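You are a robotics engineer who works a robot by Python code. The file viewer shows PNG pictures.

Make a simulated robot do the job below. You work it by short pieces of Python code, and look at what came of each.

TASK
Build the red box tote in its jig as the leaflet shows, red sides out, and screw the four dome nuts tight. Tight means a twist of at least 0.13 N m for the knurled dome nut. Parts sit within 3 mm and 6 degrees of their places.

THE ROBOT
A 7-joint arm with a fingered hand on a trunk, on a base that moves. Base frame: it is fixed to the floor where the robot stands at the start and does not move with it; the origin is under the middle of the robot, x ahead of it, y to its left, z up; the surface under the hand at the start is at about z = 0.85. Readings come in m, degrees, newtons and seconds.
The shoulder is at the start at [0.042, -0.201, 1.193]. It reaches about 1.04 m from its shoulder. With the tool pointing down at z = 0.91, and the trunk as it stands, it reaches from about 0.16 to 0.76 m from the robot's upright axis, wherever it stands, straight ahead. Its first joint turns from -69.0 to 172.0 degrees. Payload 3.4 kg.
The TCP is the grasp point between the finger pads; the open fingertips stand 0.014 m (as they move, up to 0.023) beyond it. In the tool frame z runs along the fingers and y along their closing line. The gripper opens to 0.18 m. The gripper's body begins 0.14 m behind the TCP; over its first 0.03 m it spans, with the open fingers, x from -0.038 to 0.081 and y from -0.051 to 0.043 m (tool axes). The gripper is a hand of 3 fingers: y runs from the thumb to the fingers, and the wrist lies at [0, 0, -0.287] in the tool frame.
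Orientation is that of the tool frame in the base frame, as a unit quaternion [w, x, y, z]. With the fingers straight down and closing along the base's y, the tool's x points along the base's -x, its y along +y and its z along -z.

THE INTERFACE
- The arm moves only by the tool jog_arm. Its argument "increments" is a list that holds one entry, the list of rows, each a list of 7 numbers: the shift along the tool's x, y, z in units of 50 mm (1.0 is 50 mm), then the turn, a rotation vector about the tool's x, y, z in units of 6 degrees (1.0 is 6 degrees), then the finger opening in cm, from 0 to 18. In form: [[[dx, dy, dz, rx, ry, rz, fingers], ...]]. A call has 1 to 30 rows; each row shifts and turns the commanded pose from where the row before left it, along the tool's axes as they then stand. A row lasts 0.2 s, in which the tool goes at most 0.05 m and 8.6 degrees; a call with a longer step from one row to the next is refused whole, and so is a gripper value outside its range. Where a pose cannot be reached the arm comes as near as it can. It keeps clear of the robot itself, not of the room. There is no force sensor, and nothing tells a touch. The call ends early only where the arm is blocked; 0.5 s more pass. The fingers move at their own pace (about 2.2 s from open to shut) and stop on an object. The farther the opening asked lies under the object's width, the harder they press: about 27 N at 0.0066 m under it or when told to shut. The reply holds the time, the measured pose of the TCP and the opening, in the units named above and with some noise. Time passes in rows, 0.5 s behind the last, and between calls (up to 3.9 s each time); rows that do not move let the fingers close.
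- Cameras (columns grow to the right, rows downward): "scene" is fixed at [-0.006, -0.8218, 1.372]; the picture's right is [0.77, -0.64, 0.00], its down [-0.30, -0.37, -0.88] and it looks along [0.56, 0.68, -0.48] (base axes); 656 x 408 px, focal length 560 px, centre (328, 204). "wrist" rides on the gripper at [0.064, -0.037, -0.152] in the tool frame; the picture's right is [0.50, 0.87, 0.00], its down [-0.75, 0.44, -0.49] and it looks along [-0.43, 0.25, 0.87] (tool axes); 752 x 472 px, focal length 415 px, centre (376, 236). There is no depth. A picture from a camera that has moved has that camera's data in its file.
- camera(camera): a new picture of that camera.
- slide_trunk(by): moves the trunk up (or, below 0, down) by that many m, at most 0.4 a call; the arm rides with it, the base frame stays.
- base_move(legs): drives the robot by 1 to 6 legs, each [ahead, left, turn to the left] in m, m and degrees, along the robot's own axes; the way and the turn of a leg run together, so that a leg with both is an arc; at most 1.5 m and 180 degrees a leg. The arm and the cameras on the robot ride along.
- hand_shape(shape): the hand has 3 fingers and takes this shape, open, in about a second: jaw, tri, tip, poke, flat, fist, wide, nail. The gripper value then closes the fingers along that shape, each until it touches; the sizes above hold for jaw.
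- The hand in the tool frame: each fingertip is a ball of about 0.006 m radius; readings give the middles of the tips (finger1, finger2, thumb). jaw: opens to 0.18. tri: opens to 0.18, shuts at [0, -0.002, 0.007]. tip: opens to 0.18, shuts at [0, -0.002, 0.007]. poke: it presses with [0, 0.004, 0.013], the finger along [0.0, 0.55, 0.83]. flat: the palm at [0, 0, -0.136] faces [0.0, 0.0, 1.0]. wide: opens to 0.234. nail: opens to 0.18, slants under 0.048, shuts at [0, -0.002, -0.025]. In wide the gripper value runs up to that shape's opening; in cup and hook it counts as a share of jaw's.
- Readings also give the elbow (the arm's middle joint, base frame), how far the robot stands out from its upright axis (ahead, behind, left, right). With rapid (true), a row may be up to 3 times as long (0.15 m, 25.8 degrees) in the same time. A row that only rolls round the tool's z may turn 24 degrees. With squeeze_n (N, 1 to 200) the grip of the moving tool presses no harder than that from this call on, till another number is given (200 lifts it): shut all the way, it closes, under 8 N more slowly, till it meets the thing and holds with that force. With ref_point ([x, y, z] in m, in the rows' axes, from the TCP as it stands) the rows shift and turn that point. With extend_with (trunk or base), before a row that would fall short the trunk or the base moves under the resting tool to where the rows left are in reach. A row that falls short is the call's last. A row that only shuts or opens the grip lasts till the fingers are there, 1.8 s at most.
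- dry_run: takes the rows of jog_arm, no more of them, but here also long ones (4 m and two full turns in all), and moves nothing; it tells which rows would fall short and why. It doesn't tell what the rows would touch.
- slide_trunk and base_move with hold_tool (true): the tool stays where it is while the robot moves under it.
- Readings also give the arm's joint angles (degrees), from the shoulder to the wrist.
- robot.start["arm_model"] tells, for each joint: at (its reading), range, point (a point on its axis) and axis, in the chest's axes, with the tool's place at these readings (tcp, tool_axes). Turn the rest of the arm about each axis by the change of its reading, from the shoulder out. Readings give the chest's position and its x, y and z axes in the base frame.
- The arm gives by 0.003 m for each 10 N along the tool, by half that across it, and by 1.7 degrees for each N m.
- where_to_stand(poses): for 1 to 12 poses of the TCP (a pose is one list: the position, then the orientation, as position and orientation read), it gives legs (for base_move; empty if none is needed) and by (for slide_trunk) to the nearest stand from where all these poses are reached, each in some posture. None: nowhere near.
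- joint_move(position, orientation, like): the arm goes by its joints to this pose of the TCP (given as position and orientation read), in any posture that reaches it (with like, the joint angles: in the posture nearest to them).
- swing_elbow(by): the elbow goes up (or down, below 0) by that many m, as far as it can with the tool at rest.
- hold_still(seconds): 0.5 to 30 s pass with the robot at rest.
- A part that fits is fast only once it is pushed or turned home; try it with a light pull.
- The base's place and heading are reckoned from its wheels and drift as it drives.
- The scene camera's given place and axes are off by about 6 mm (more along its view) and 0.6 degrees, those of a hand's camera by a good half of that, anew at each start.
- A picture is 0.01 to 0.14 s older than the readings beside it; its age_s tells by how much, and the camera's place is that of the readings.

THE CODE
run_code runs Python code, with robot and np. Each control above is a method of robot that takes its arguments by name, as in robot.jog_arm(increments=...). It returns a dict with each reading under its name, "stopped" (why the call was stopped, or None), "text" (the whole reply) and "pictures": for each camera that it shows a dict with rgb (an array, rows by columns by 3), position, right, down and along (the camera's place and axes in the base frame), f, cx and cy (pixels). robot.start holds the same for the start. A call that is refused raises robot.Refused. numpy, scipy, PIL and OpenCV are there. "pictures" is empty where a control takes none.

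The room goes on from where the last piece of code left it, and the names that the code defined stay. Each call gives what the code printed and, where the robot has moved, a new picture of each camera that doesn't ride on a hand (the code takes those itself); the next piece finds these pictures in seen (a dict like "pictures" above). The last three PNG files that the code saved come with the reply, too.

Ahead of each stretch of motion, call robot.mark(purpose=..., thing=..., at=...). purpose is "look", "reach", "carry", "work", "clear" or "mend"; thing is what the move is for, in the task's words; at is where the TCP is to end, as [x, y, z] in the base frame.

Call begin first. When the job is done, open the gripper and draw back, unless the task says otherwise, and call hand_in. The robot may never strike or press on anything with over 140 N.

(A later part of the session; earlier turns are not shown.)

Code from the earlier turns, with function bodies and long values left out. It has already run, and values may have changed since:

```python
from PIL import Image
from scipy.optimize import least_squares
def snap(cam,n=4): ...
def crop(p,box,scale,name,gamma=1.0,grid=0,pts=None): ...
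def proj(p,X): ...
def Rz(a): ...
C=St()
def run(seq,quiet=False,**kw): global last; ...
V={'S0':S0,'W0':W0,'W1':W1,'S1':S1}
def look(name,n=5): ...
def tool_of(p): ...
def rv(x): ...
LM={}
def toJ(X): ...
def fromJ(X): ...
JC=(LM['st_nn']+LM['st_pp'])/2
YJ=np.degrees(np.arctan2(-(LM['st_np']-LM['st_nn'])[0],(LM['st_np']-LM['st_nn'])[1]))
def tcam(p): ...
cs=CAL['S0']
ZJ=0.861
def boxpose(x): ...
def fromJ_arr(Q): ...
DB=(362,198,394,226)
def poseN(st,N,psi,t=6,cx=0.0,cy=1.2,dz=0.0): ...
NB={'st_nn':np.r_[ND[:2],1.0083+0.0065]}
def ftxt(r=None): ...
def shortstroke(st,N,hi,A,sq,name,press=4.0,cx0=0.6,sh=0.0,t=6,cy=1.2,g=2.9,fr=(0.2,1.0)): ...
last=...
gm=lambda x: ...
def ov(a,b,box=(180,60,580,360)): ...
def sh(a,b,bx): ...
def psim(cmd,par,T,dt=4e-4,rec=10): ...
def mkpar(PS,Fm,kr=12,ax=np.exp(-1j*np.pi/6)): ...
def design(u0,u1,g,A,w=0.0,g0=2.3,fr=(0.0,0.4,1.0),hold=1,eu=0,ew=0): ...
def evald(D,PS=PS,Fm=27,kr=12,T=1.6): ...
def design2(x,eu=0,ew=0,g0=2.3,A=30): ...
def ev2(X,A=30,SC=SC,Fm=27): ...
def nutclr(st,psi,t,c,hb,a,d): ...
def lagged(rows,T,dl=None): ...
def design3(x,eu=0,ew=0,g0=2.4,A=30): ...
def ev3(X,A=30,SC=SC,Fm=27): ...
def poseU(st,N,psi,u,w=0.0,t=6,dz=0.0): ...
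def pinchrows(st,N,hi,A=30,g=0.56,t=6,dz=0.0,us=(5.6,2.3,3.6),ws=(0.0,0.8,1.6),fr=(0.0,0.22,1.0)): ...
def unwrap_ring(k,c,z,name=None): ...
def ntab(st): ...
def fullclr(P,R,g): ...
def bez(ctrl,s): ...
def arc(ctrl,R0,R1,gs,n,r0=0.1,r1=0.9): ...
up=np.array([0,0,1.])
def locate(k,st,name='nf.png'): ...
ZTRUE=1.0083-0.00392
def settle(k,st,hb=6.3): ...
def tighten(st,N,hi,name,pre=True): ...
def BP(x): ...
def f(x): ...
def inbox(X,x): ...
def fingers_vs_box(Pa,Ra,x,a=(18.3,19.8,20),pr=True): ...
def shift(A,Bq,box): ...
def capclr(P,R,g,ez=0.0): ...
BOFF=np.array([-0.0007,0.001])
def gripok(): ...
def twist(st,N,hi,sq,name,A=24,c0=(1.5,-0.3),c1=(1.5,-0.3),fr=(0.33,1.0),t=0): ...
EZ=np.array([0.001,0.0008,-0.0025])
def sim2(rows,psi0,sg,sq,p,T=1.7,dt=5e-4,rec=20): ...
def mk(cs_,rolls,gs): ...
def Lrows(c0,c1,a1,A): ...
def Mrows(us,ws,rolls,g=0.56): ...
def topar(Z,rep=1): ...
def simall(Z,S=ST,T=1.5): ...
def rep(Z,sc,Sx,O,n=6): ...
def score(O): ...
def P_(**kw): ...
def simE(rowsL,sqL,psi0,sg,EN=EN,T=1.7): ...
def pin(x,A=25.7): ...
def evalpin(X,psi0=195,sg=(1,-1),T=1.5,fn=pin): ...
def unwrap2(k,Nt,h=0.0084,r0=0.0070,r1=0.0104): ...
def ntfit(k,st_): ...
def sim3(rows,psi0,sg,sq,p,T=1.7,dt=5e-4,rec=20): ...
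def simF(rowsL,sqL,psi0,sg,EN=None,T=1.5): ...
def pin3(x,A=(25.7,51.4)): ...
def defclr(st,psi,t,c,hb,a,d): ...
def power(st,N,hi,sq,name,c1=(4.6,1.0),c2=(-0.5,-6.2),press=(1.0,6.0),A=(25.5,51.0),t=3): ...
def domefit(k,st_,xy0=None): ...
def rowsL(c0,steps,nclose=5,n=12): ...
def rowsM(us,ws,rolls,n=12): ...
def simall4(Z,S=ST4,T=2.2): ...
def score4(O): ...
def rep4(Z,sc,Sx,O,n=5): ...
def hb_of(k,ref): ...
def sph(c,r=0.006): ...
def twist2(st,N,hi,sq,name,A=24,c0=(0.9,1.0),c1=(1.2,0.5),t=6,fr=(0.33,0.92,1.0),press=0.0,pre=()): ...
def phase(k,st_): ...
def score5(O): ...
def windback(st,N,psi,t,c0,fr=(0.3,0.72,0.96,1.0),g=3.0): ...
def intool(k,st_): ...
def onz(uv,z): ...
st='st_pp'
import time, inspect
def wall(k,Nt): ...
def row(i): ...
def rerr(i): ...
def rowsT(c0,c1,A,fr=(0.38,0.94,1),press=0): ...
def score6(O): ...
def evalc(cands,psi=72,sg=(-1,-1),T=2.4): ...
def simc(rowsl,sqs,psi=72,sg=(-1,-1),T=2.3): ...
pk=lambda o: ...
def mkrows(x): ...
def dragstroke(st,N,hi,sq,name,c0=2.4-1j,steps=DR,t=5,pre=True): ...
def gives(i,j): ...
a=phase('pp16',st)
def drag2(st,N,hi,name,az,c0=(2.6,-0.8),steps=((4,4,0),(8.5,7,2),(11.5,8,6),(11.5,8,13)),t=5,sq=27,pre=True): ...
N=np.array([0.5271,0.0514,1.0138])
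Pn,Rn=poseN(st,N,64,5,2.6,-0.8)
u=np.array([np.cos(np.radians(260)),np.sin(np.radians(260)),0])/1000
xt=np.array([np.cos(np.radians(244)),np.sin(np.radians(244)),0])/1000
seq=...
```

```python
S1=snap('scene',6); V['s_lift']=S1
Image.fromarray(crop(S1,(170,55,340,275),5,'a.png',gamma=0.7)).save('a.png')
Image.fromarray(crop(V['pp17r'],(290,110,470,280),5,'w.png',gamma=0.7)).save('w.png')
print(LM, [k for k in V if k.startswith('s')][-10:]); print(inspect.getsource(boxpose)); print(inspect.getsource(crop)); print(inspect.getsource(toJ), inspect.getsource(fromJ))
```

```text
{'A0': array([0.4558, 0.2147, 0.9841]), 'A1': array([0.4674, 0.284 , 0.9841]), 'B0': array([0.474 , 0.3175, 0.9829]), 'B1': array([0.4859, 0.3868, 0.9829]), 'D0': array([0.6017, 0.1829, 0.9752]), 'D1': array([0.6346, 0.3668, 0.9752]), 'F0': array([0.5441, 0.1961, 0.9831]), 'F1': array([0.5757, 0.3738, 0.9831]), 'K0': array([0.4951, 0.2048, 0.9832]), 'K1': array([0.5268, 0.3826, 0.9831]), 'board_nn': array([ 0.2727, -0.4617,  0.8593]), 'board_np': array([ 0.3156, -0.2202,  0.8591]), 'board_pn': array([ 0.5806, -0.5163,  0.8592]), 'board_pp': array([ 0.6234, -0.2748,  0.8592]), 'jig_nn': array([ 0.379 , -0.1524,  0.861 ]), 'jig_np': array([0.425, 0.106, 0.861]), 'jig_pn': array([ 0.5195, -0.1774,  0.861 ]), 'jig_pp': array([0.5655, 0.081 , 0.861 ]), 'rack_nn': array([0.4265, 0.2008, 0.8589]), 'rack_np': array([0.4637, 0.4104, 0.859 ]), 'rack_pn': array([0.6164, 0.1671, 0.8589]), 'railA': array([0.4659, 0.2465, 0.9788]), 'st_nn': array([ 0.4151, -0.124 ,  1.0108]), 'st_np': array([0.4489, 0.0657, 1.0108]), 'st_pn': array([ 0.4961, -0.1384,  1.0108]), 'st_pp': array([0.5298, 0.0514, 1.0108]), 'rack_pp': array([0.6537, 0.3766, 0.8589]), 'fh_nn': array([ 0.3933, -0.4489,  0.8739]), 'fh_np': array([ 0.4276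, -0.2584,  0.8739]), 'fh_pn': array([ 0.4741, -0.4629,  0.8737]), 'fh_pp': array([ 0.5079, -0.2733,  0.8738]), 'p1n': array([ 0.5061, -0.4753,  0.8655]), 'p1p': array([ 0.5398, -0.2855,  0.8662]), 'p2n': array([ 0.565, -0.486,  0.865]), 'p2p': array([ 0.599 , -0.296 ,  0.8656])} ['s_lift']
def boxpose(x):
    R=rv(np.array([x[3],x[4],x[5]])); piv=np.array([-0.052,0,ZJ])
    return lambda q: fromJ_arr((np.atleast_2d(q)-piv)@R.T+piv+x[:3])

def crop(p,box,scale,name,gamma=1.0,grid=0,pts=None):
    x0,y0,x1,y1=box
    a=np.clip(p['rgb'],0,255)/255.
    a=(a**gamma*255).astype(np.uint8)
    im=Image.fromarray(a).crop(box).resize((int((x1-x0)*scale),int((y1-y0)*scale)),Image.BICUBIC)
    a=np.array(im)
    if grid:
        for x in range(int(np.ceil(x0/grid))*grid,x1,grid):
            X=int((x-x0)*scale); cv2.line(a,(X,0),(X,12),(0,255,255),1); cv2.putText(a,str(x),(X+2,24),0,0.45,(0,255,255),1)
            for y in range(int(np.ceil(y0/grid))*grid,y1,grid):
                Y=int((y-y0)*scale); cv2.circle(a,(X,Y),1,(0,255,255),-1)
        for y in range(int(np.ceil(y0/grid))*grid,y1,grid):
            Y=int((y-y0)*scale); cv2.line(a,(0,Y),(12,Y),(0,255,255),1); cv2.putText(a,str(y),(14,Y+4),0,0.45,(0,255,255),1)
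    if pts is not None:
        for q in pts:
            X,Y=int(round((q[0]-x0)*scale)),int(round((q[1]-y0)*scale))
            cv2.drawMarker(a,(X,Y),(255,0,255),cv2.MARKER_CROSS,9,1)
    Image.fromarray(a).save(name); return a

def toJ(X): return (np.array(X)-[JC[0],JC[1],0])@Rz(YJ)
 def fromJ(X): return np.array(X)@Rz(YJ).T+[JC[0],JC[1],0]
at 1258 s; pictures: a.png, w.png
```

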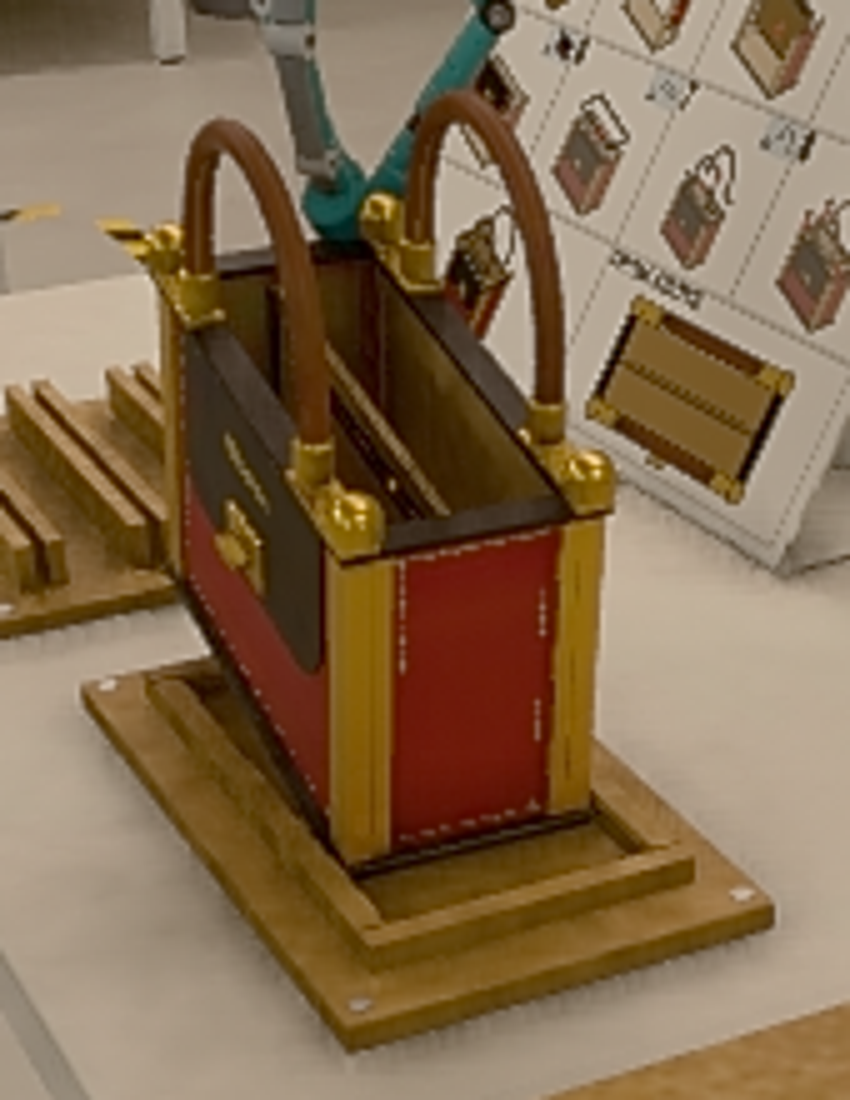

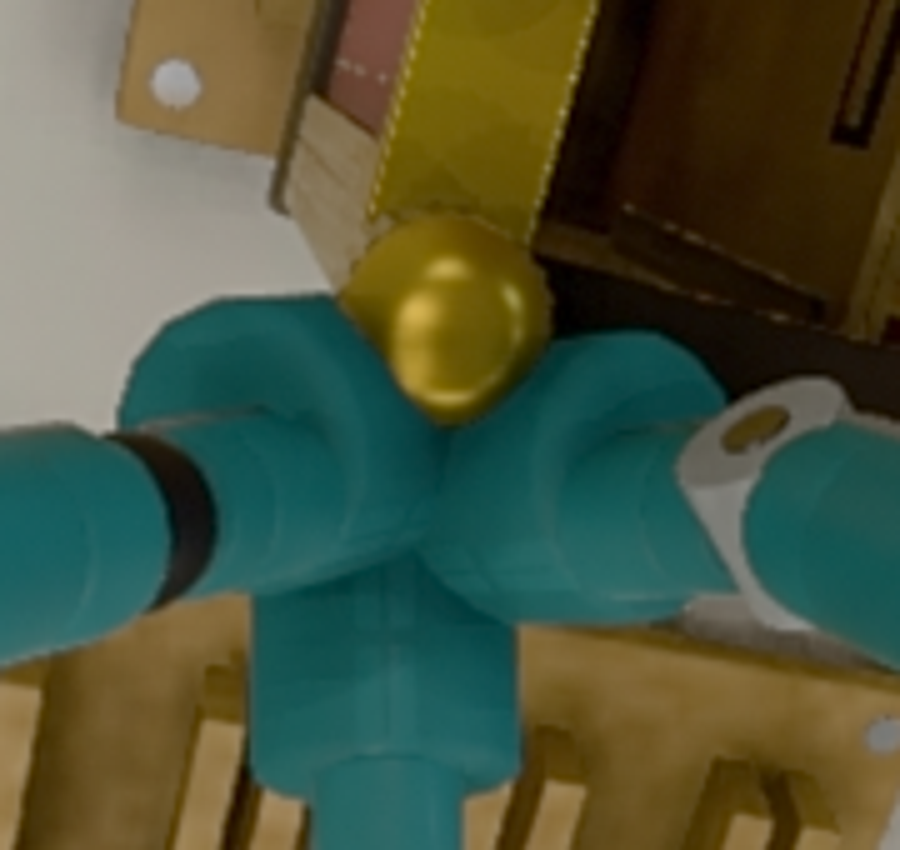

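```python
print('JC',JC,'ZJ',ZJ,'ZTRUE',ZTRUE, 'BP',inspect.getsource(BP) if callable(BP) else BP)
ks=('st_nn','st_pn','st_np','st_pp'); Xn=np.array([np.r_[LM[k][:2]+BOFF,ZTRUE+0.0075] for k in ks]); print(toJ(Xn).round(4))
print('home px',proj(cs,Xn).round(1))
Ih=crop(S1,(170,55,340,275),5,'a.png',gamma=0.7,pts=proj(cs,Xn),grid=10)
Image.fromarray(crop(S1,(225,135,305,245),10,'w.png',gamma=0.6,grid=5)).save('w.png')
Image.fromarray(crop(S1,(185,85,265,205),10,'b.png',gamma=0.6,grid=5)).save('b.png')
```

```text
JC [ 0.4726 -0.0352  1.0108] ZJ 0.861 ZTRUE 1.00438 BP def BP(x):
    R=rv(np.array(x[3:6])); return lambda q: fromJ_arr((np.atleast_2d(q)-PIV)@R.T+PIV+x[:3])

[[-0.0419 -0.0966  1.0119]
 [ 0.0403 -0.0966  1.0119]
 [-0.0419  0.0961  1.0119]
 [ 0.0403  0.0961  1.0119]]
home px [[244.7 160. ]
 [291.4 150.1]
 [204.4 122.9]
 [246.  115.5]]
at 1258 s; pictures: a.png, w.png, b.png
```

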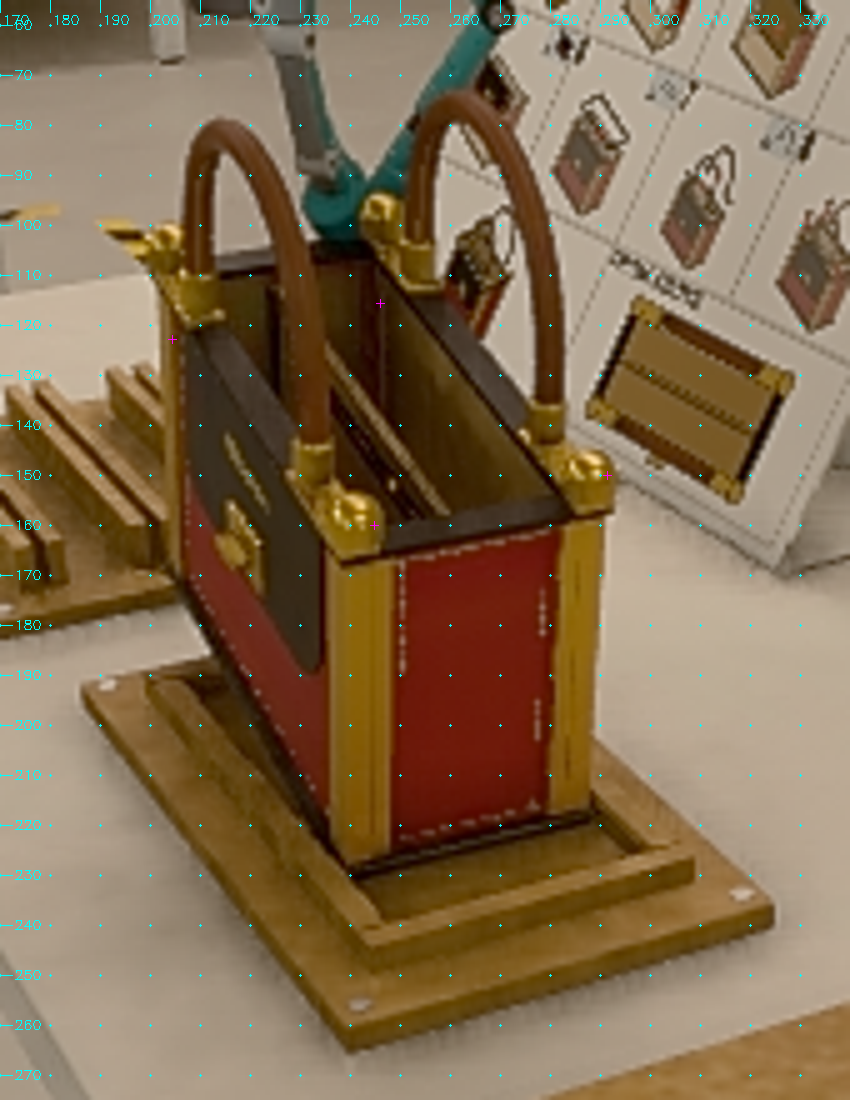

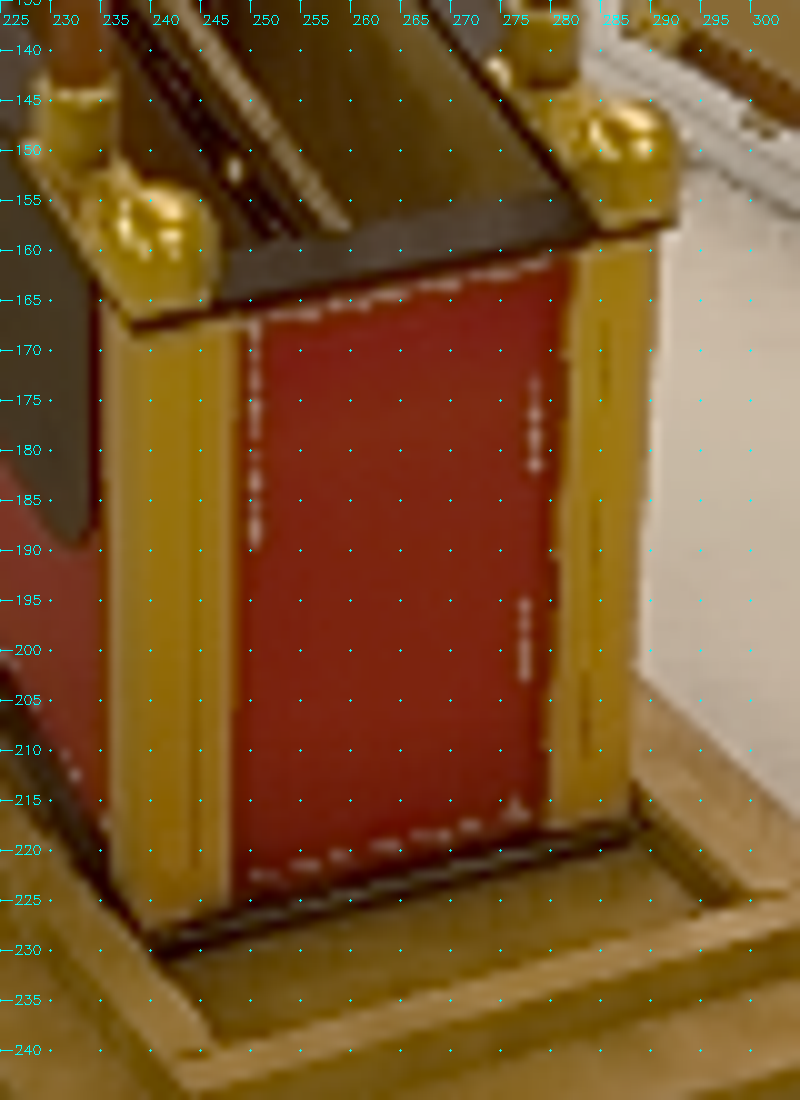

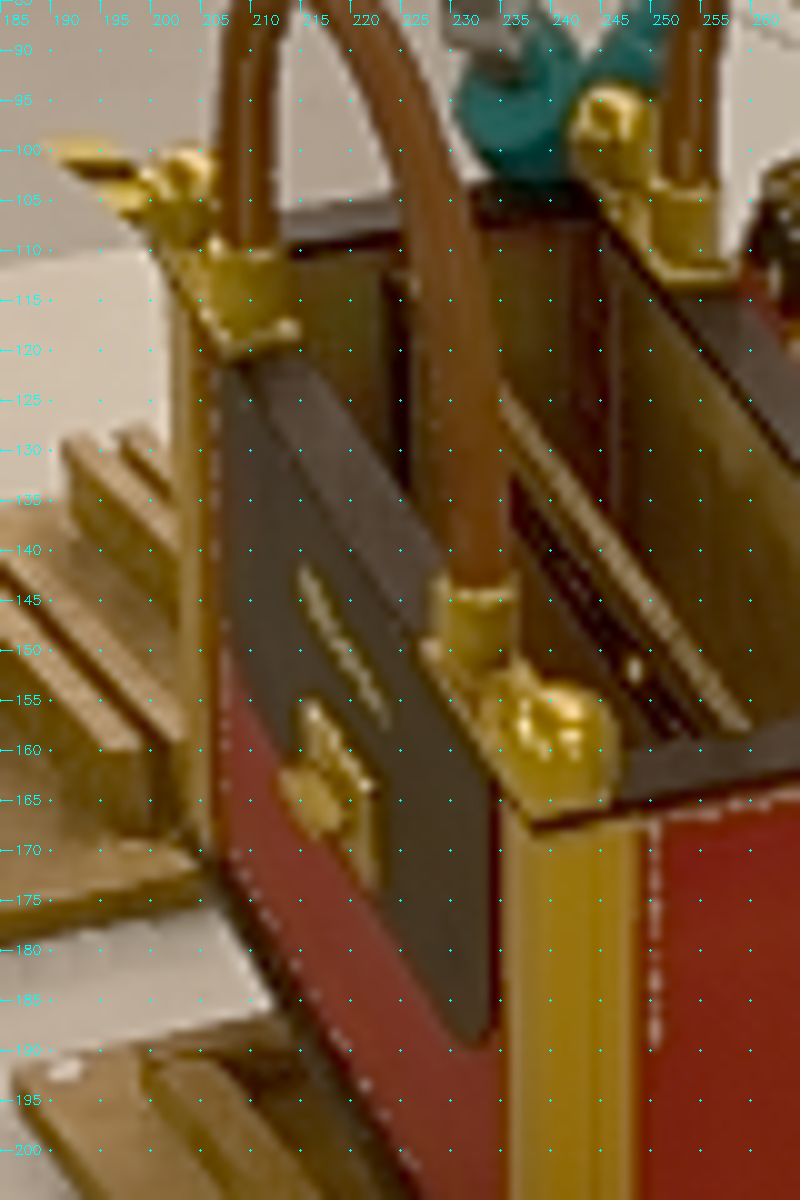

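```python
qn=toJ(Xn); qb=np.array([[-0.0515,-0.106,ZJ],[0.050,-0.106,ZJ],[-0.0515,0.1055,ZJ+0.004]])
us=np.array([[240.7,159.2],[287.3,150.4],[203.3,104.6],[246.2,98.2]]); ub=np.array([[240.5,231.3],[289.8,218.8],[205,171.8]])
W=V['pp17r']; Pc,Rc=W['cmd']; tc=tcam(W)
piv=np.array([0,-0.106,ZJ])
def posef(x): R=rv(x[3:6]); return lambda q:fromJ_arr((np.atleast_2d(q)-piv)@R.T+piv+x[:3])
def res(x):
    f_=posef(x); uw=proj(tc,(f_(qn[[3,2]])+x[6:9]-Pc)@Rc)
    return np.r_[(proj(cs,f_(qn))-us).ravel()/0.5,(proj(cs,f_(qb))-ub).ravel()/1.2,(uw-[[379.4,174],[556,213]]).ravel()/[1,1,3,3],(x[6:9]-[-0.0015,-0.001,0.0025])/0.001,f_(qb[:2])[:,2].min()/0.0005-ZJ/0.0005]
s=least_squares(res,np.r_[0,0.03,0,0.13,0,0,0,0,0.002],x_scale=[.001]*3+[.01]*3+[.001]*3); x=s.x; f_=posef(x)
print((x[:3]*1000).round(1),np.degrees(x[3:6]).round(2),(x[6:]*1000).round(1),s.fun.round(1))
print('nuts moved (J, mm)',((toJ(f_(qn))-qn)*1000).round(1)); cb=np.array([[sx*0.0508-0.0008,sy*0.106,ZJ] for sy in(-1,1) for sx in(-1,1)]); print('bottom',((toJ(f_(cb))-cb)*1000).round(1))
print('nut in tool',((f_(qn[3])+x[6:9]-Pc)@Rc*1000).round(1))
```

```text
[-0.7 34.7 -0.2] [ 9.65 -0.81 -2.62] [ 0.6 -1.9  1.5] [-0.7 -1.2  0.9 -2.6  1.6  0.4  0.9 -0.  -1.4  3.6  2.   2.5 -2.2 -1.6  0.6 -0.2  0.9  2.2  2.1 -0.9 -1.  -1.5]
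nuts moved (J, mm) [[-2.9 11.3 -1.2]
 [-3.   7.5 -0.4]
 [ 5.6  8.4 31.1]
 [ 5.5  4.5 32. ]]
bottom [[-0.6 37.1 -0.8]
 [-0.8 32.4  0.3]
 [ 8.7 33.9 34.8]
 [ 8.6 29.2 35.9]]
nut in tool [[14.8 -7.4  2.1]]
at 1258 s; pictures: none, as the robot has not moved
```

```python
Pl,Rl=C.P.copy(),C.R.copy()
def offs(v): return Pl+Rz(YJ)@np.array(v)/1000
path=[(-0.8,-2.5,-0.5),(-2,-7,-2.5),(-3.2,-11.5,-6),(-4.2,-14.5,-10.5),(-5,-15.8,-15),(-5.2,-15.5,-17.5)]
robot.mark(purpose='mend',thing='box tote',at=[float(v) for v in offs(path[-1])])
run([(offs(p),Rl,0) for p in path],quiet=True); look('pp18',3); print(ftxt(),last['chest position'])
S2=snap('scene',4); crop(S2,(170,55,340,275),5,'a.png',gamma=0.7,pts=proj(cs,Xn),grid=10)
crop(V['pp18'],(290,110,470,280),4,'w.png',gamma=0.7); pass
```

```text
t1260.2 a [-4.7  8.4  4.4] d [ 1.8 -2.2  0.2] z [4.3 6.7 4.9] gap 0.2 [0.0255, 0.1752, 1.3184]
at 1260 s; pictures: scene, a.png, w.png
```

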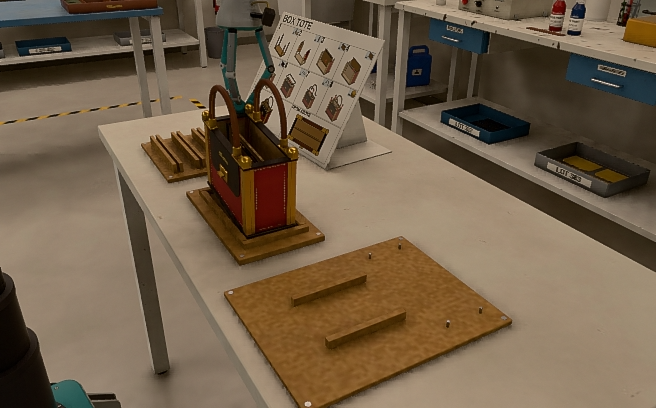

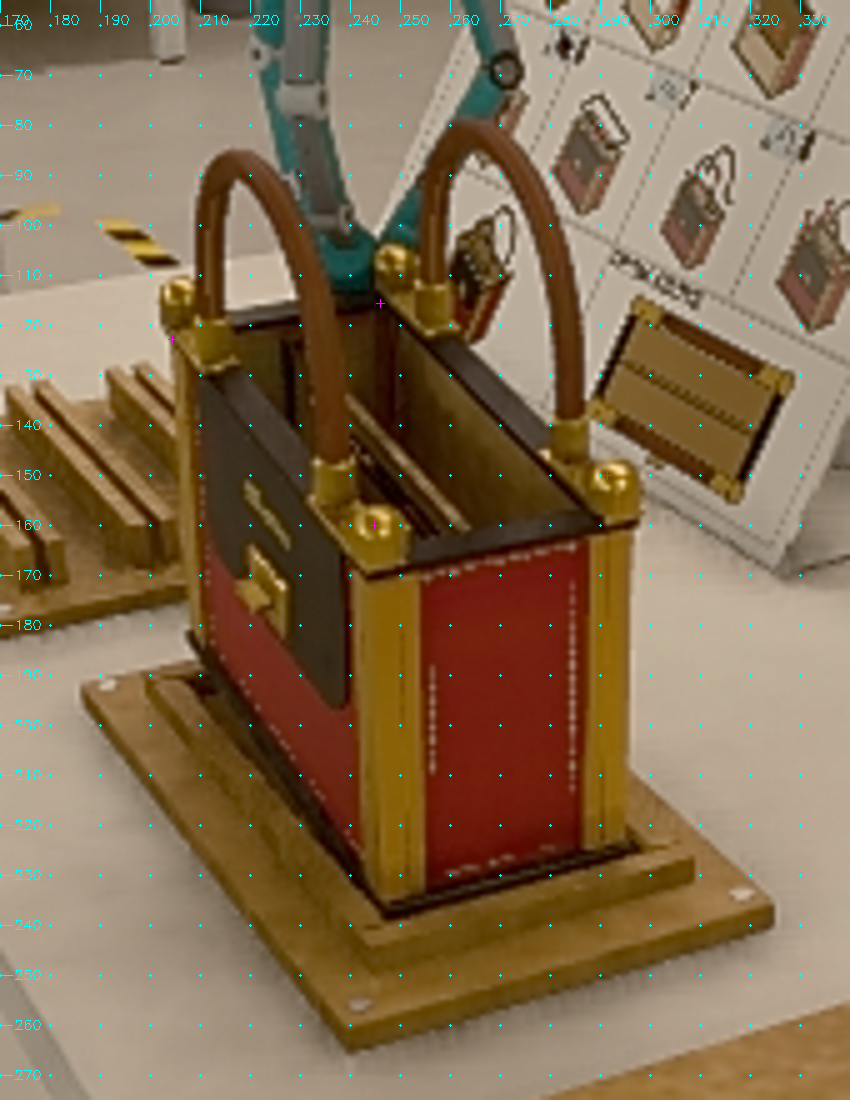

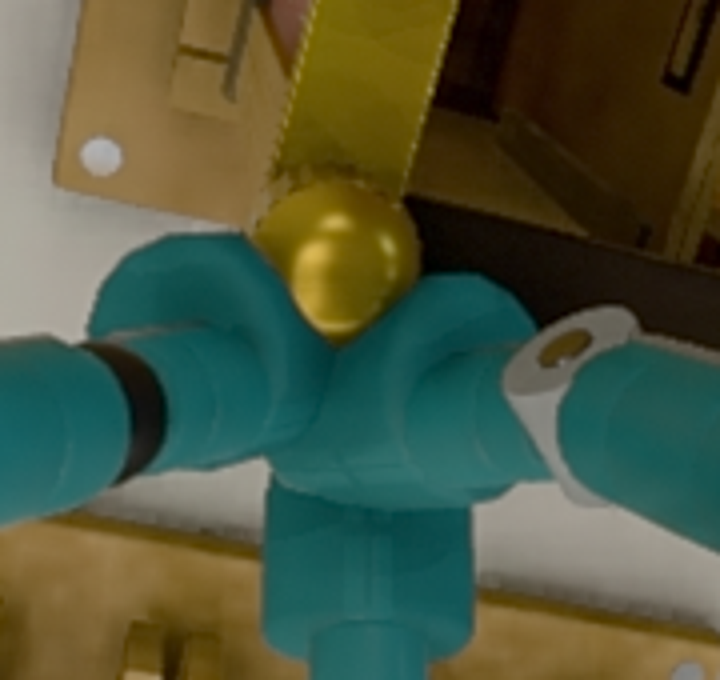

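```python
def fitbox(us,ub,x0,wb=1.2):
    us=np.array(us); ub=np.array(ub)
    def res(x):
        f_=posef(x); return np.r_[(proj(cs,f_(qn))-us).ravel()/0.5,(proj(cs,f_(qb))-ub-DB).ravel()/wb,(f_(qb[:2])[:,2].min()-ZJ)/0.0005]
    s=least_squares(res,x0,x_scale=[.001]*3+[.01]*3); x=s.x; f_=posef(x)
    print((x[:3]*1000).round(1),np.degrees(x[3:6]).round(2),s.fun.round(1)); print('nuts',((toJ(f_(qn))-qn)*1000).round(1).tolist()); print('bottom',((toJ(f_(cb))-cb)*1000).round(1).tolist()); return x
DB=np.array([[-1.4,3.6],[2.0,2.5],[-2.2,-1.6]])*1.2
x1=fitbox([[240.7,159.2],[287.3,150.4],[203.3,104.6],[246.2,98.2]],[[240.5,231.3],[289.8,218.8],[205,171.8]],x[:6])
x2=fitbox([[244.7,161.8],[292.5,152.4],[205.7,115.2],[249,107.8]],[[247.3,238.6],[298,226],[207.3,182]],x[:6])
Image.fromarray(crop(S2,(225,195,325,265),9,'w.png',gamma=0.55,grid=5)).save('w.png')
Image.fromarray(crop(S2,(180,165,260,245),10,'a.png',gamma=0.55,grid=5)).save('a.png')
Image.fromarray((255*(V['pp18']['rgb']/255)**0.7).astype(np.uint8)).save('b.png')
print((C.R.T@(tool_of(V['pp18'])[0]-C.P)*1000).round(1),(C.R.T@(tool_of(V['pp17r'])[0]-V['pp17r']['cmd'][0])*1000).round(1))
```

```text
[-2.6 32.   0.3] [10.05 -0.7  -2.38] [-0.8  0.4  1.  -1.1  0.3  0.2 -0.  -0.3 -0.4  0.6 -0.2  0.6 -0.7 -0.1 -0.2]
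nuts [[-4.6, 7.3, -0.7], [-4.7, 3.8, -0.0], [3.2, 4.2, 32.9], [3.1, 0.7, 33.6]]
bottom [[-2.6, 34.2, -0.1], [-2.7, 29.9, 0.7], [5.9, 30.7, 36.9], [5.8, 26.4, 37.8]]
[-1.8  4.8  0.4] [ 5.26 -0.52 -1.56] [ 0.3  0.5 -0.  -0.6  0.8 -0.9 -0.7 -0.3 -0.5  0.7 -1.1 -0.   0.8  2.2 -0.1]
nuts [[-3.1, -7.9, 0.3], [-3.1, -10.2, 0.9], [2.1, -8.8, 17.9], [2.1, -11.1, 18.6]]
bottom [[-1.8, 6.2, -0.0], [-1.8, 3.4, 0.8], [3.9, 5.2, 19.4], [3.9, 2.4, 20.2]]
[-3.7  2.3  1. ] [-3.5  1.8 -0.2]
at 1260 s; pictures: w.png, a.png, b.png
```

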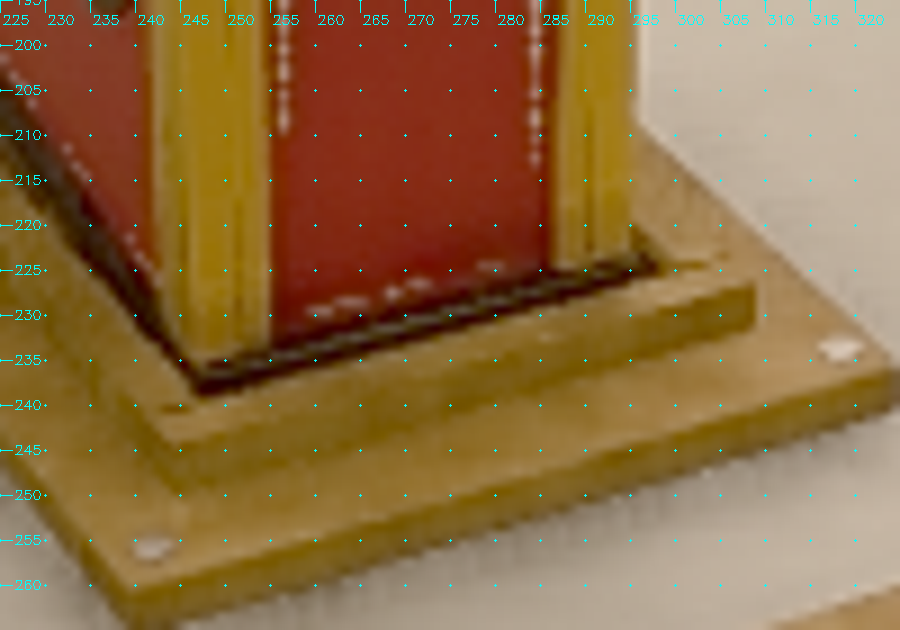

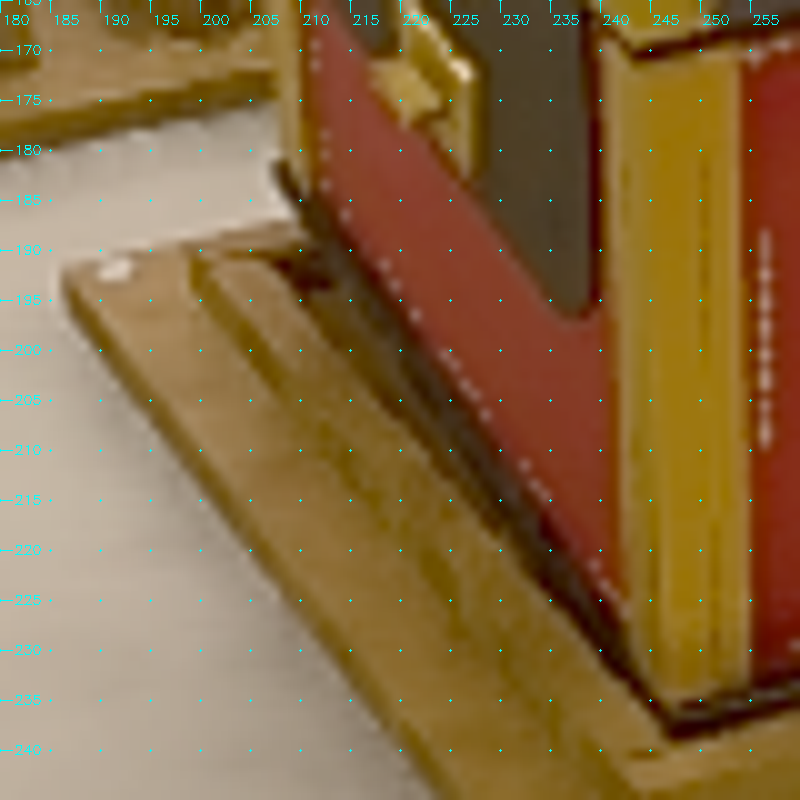

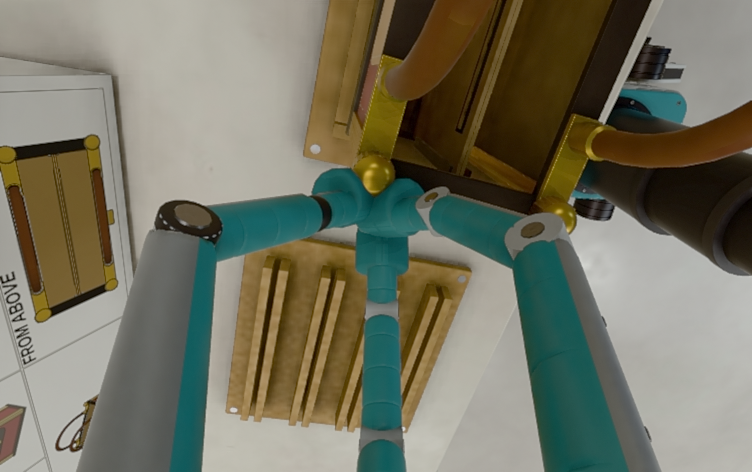

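```python
Pl,Rl=C.P.copy(),C.R.copy()
path=[(-1.0,0.7,-3),(-2.2,2.2,-7.5),(-2.7,5.2,-12),(-2.7,8.8,-16.5),(-2.7,11,-19)]
robot.mark(purpose='mend',thing='box tote',at=[float(v) for v in offs(path[-1])])
run([(offs(p),Rl,0) for p in path],quiet=True); look('pp19',3); print(ftxt(),last['chest position'])
S3=snap('scene',4); crop(S3,(170,55,340,275),5,'a.png',gamma=0.7,pts=proj(cs,Xn),grid=10)
crop(V['pp19'],(290,110,470,280),4,'w.png',gamma=0.7); print((C.R.T@(tool_of(V['pp19'])[0]-C.P)*1000).round(1))
```

```text
t1261.6 a [-4.7  8.4  4.3] d [ 1.8 -2.2  0.3] z [4.3 6.7 6.8] gap 0.2 [0.0262, 0.1715, 1.3188]
[-0.5 -1.   2.7]
at 1262 s; pictures: scene, a.png, w.png
```

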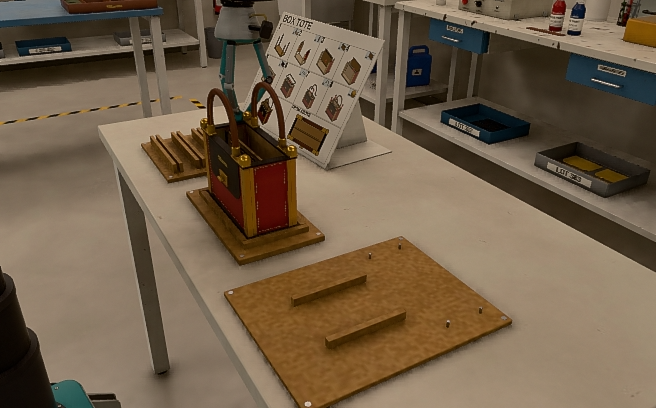

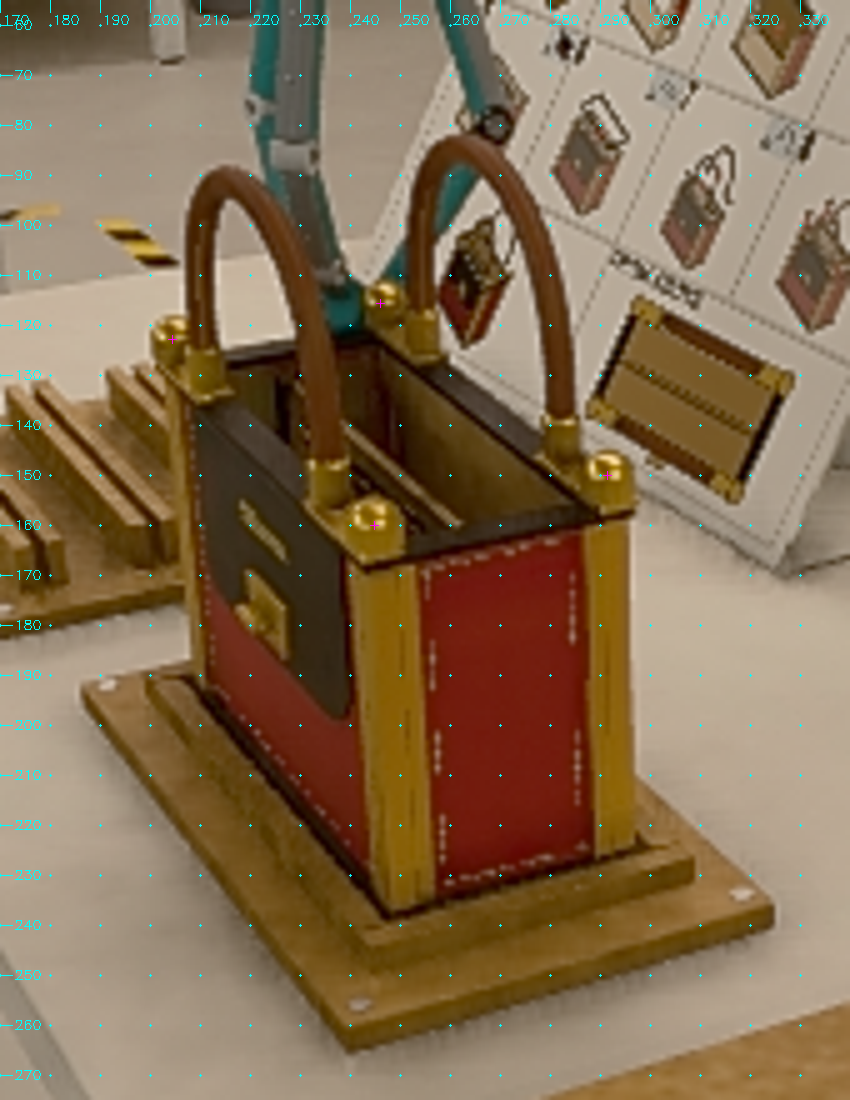

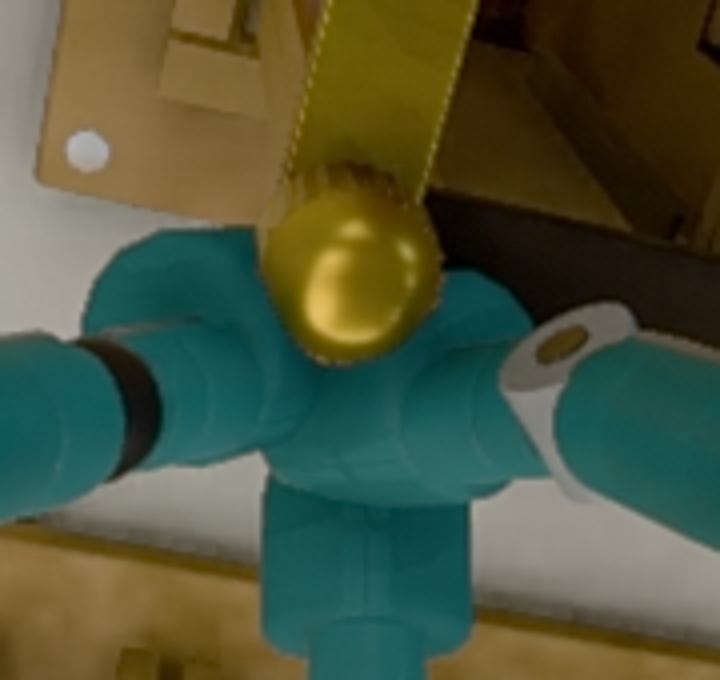

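```python
def nutray(k,px):
    W=V[k]; tc=tcam(W); out=[]
    for z in (-3,0,3,6,9,12,15):
        s=least_squares(lambda y:(proj(tc,np.array([[y[0],y[1],z/1000]]))-px).ravel(),[0,0],x_scale=0.001); q=np.r_[s.x,z/1000]; out.append((q*1000).round(1).tolist()+[round(415*17/np.dot(q-tc['position'],tc['along'])/1000,1)])
    return out
print(nutray('pp19',np.array([290+351/4,110+272/4]))); print(nutray('pp18',np.array([290+335/4,110+262/4])))
for k in ('pp19','pp17g','pp16'):
    Pa,Ra=tool_of(V[k]); print(k,(Ra.T@(np.r_[LM['st_pp'][:2]+BOFF,ZTRUE+0.0075]-Pa)*1000).round(1))
print(nutray('pp16',np.array([384.3,197.5]))); print(nutray('pp17g',np.array([386,207.5])))
print(last['fingertips'])
```

```text
[[14.6, -8.3, -3.0, np.float64(43.8)], [13.5, -7.7, 0.0, np.float64(43.0)], [12.5, -7.1, 3.0, np.float64(42.1)], [11.5, -6.5, 6.0, np.float64(41.3)], [10.5, -5.9, 9.0, np.float64(40.6)], [9.4, -5.3, 12.0, np.float64(39.9)], [8.4, -4.7, 15.0, np.float64(39.2)]]
[[14.7, -10.2, -3.0, np.float64(43.9)], [13.7, -9.6, 0.0, np.float64(43.1)], [12.6, -9.0, 3.0, np.float64(42.3)], [11.6, -8.5, 6.0, np.float64(41.5)], [10.6, -7.9, 9.0, np.float64(40.7)], [9.6, -7.4, 12.0, np.float64(40.0)], [8.6, -6.8, 15.0, np.float64(39.3)]]
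pp19 [13.5 -7.2 -3.8]
pp17g [-1.6 -0.1  2.1]
pp16 [ 4.2 -0.4  6. ]
[[8.7, -1.9, -3.0, np.float64(42.7)], [7.5, -1.2, 0.0, np.float64(41.9)], [6.4, -0.5, 3.0, np.float64(41.1)], [5.3, 0.2, 6.0, np.float64(40.3)], [4.1, 1.0, 9.0, np.float64(39.6)], [3.0, 1.7, 12.0, np.float64(38.9)], [1.8, 2.4, 15.0, np.float64(38.2)]]
[[5.2, 0.9, -3.0, np.float64(42.2)], [4.0, 1.7, 0.0, np.float64(41.4)], [2.8, 2.4, 3.0, np.float64(40.6)], [1.6, 3.2, 6.0, np.float64(39.8)], [0.4, 4.0, 9.0, np.float64(39.1)], [-0.8, 4.8, 12.0, np.float64(38.4)], [-2.0, 5.6, 15.0, np.float64(37.7)]]
[[-0.005, -0.0008, 0.0043], [-0.0062, 0.0061, 0.0067], [0.0003, -0.0043, 0.0068]]
at 1262 s; pictures: none, as the robot has not moved
```

```python
Pl,Rl=C.P.copy(),C.R.copy(); aw=np.array([np.cos(np.radians(88)),np.sin(np.radians(88)),0])/1000
seq=[(Pl+4*aw,Rl,0),(Pl+9*aw,Rl,0.5),(Pl+13*aw+up*0.002,Rl,0.5),(Pl+15*aw+up*0.005,Rl,0.5)]
robot.mark(purpose='clear',thing='box tote',at=[float(v) for v in seq[-1][0]])
run(seq,quiet=True); look('pp20',4); print(ftxt(),last['chest position'])
S3=snap('scene',4); crop(S3,(170,55,340,275),5,'a.png',gamma=0.7,pts=proj(cs,Xn),grid=10)
crop(V['pp20'],(290,90,470,260),4,'w.png',gamma=0.7); pass
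```

```text
t1262.8 a [8.4 9.7 9.4] d [ 0.4  0.2 -0.5] z [7.2 6.6 7.8] gap 6.2 [0.0261, 0.1711, 1.3189]
at 1263 s; pictures: scene, a.png, w.png
```

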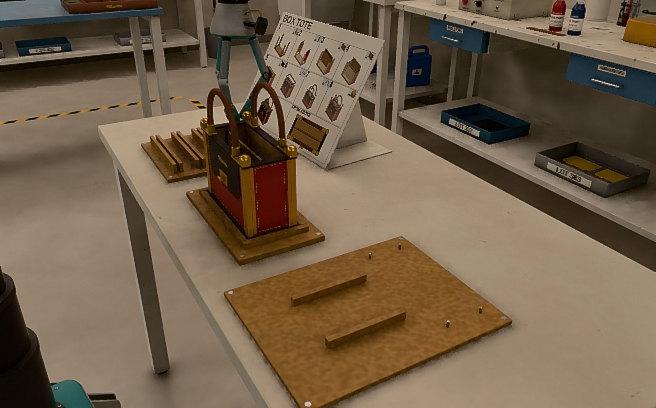

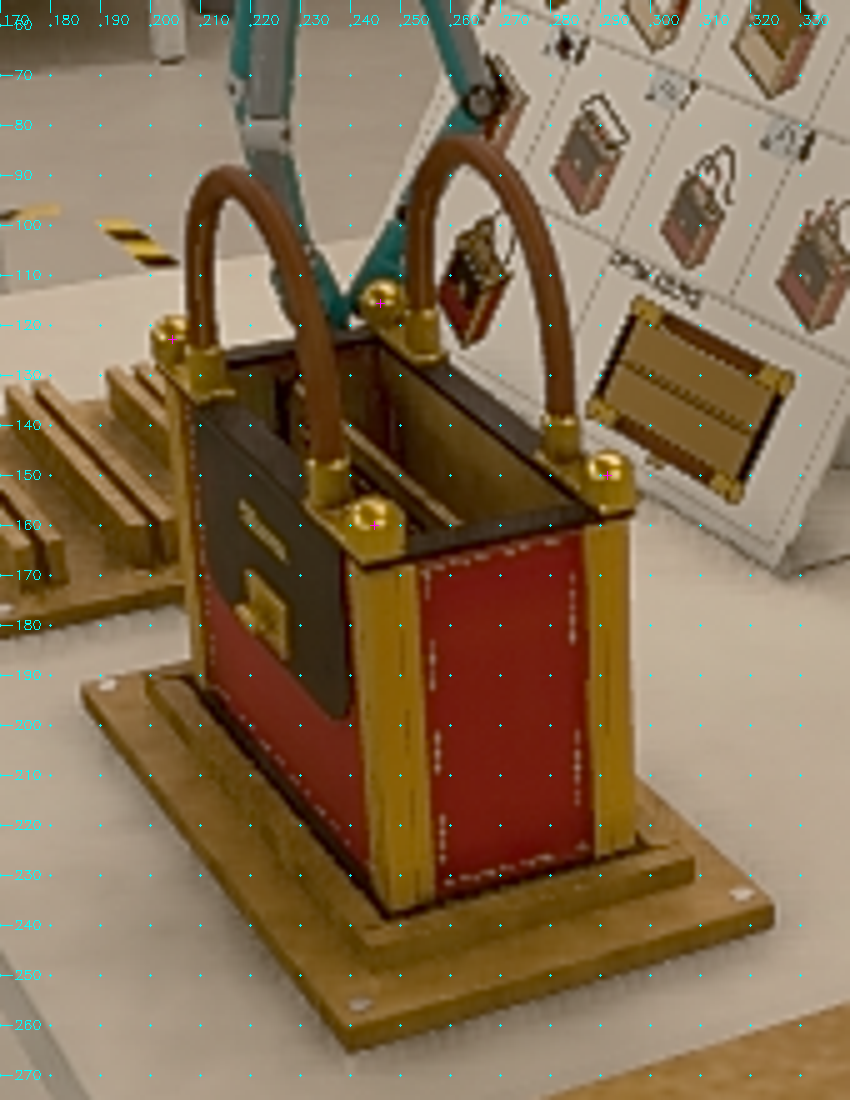

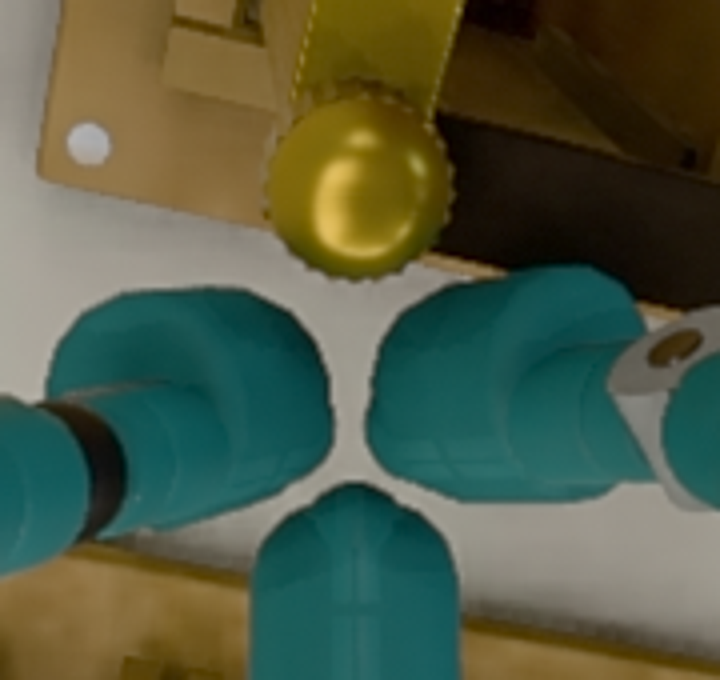

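```python
SECT=((232,312),(15,115)); a=phase('pp20',st); Image.fromarray(np.vstack([wall(k,domefit(k,st)[0])[0] for k in('pp14','pp16')]+[a])).save('a.png')
for k in('pp10','pp12','pp14','pp16','pp20'):
    for S_ in(((232,312),(20,100)),((232,312),(60,140))):
        SECT=S_; phase(k,st)
```

```text
pp20 psi 64 [0.5292 0.0513 1.0071] ribs 13.8 0.038 outline 0.7 0.114
pp10 psi 69 [0.5287 0.0514 1.0065] ribs 1.7 0.112 outline 14.5 0.084
pp10 psi 69 [0.5287 0.0514 1.0065] ribs 1.7 0.112 outline 0.3 0.046
pp12 psi 69 [0.5285 0.0519 1.0071] ribs 1.3 0.134 outline 13.2 0.068
pp12 psi 69 [0.5285 0.0519 1.0071] ribs 1.3 0.134 outline 0.4 0.041
pp14 psi 69 [0.5294 0.0508 1.0067] ribs 14.9 0.109 outline 12.2 0.066
pp14 psi 69 [0.5294 0.0508 1.0067] ribs 14.9 0.109 outline 14.6 0.039
pp16 psi 77 [0.5268 0.0512 1.0071] ribs 6.7 0.113 outline 4.7 0.083
pp16 psi 77 [0.5268 0.0512 1.0071] ribs 6.7 0.113 outline 6.7 0.043
pp20 psi 64 [0.5292 0.0513 1.0071] ribs 13.8 0.038 outline 0.6 0.117
pp20 psi 64 [0.5292 0.0513 1.0071] ribs 13.8 0.038 outline 1.2 0.124
at 1263 s; pictures: a.png
```

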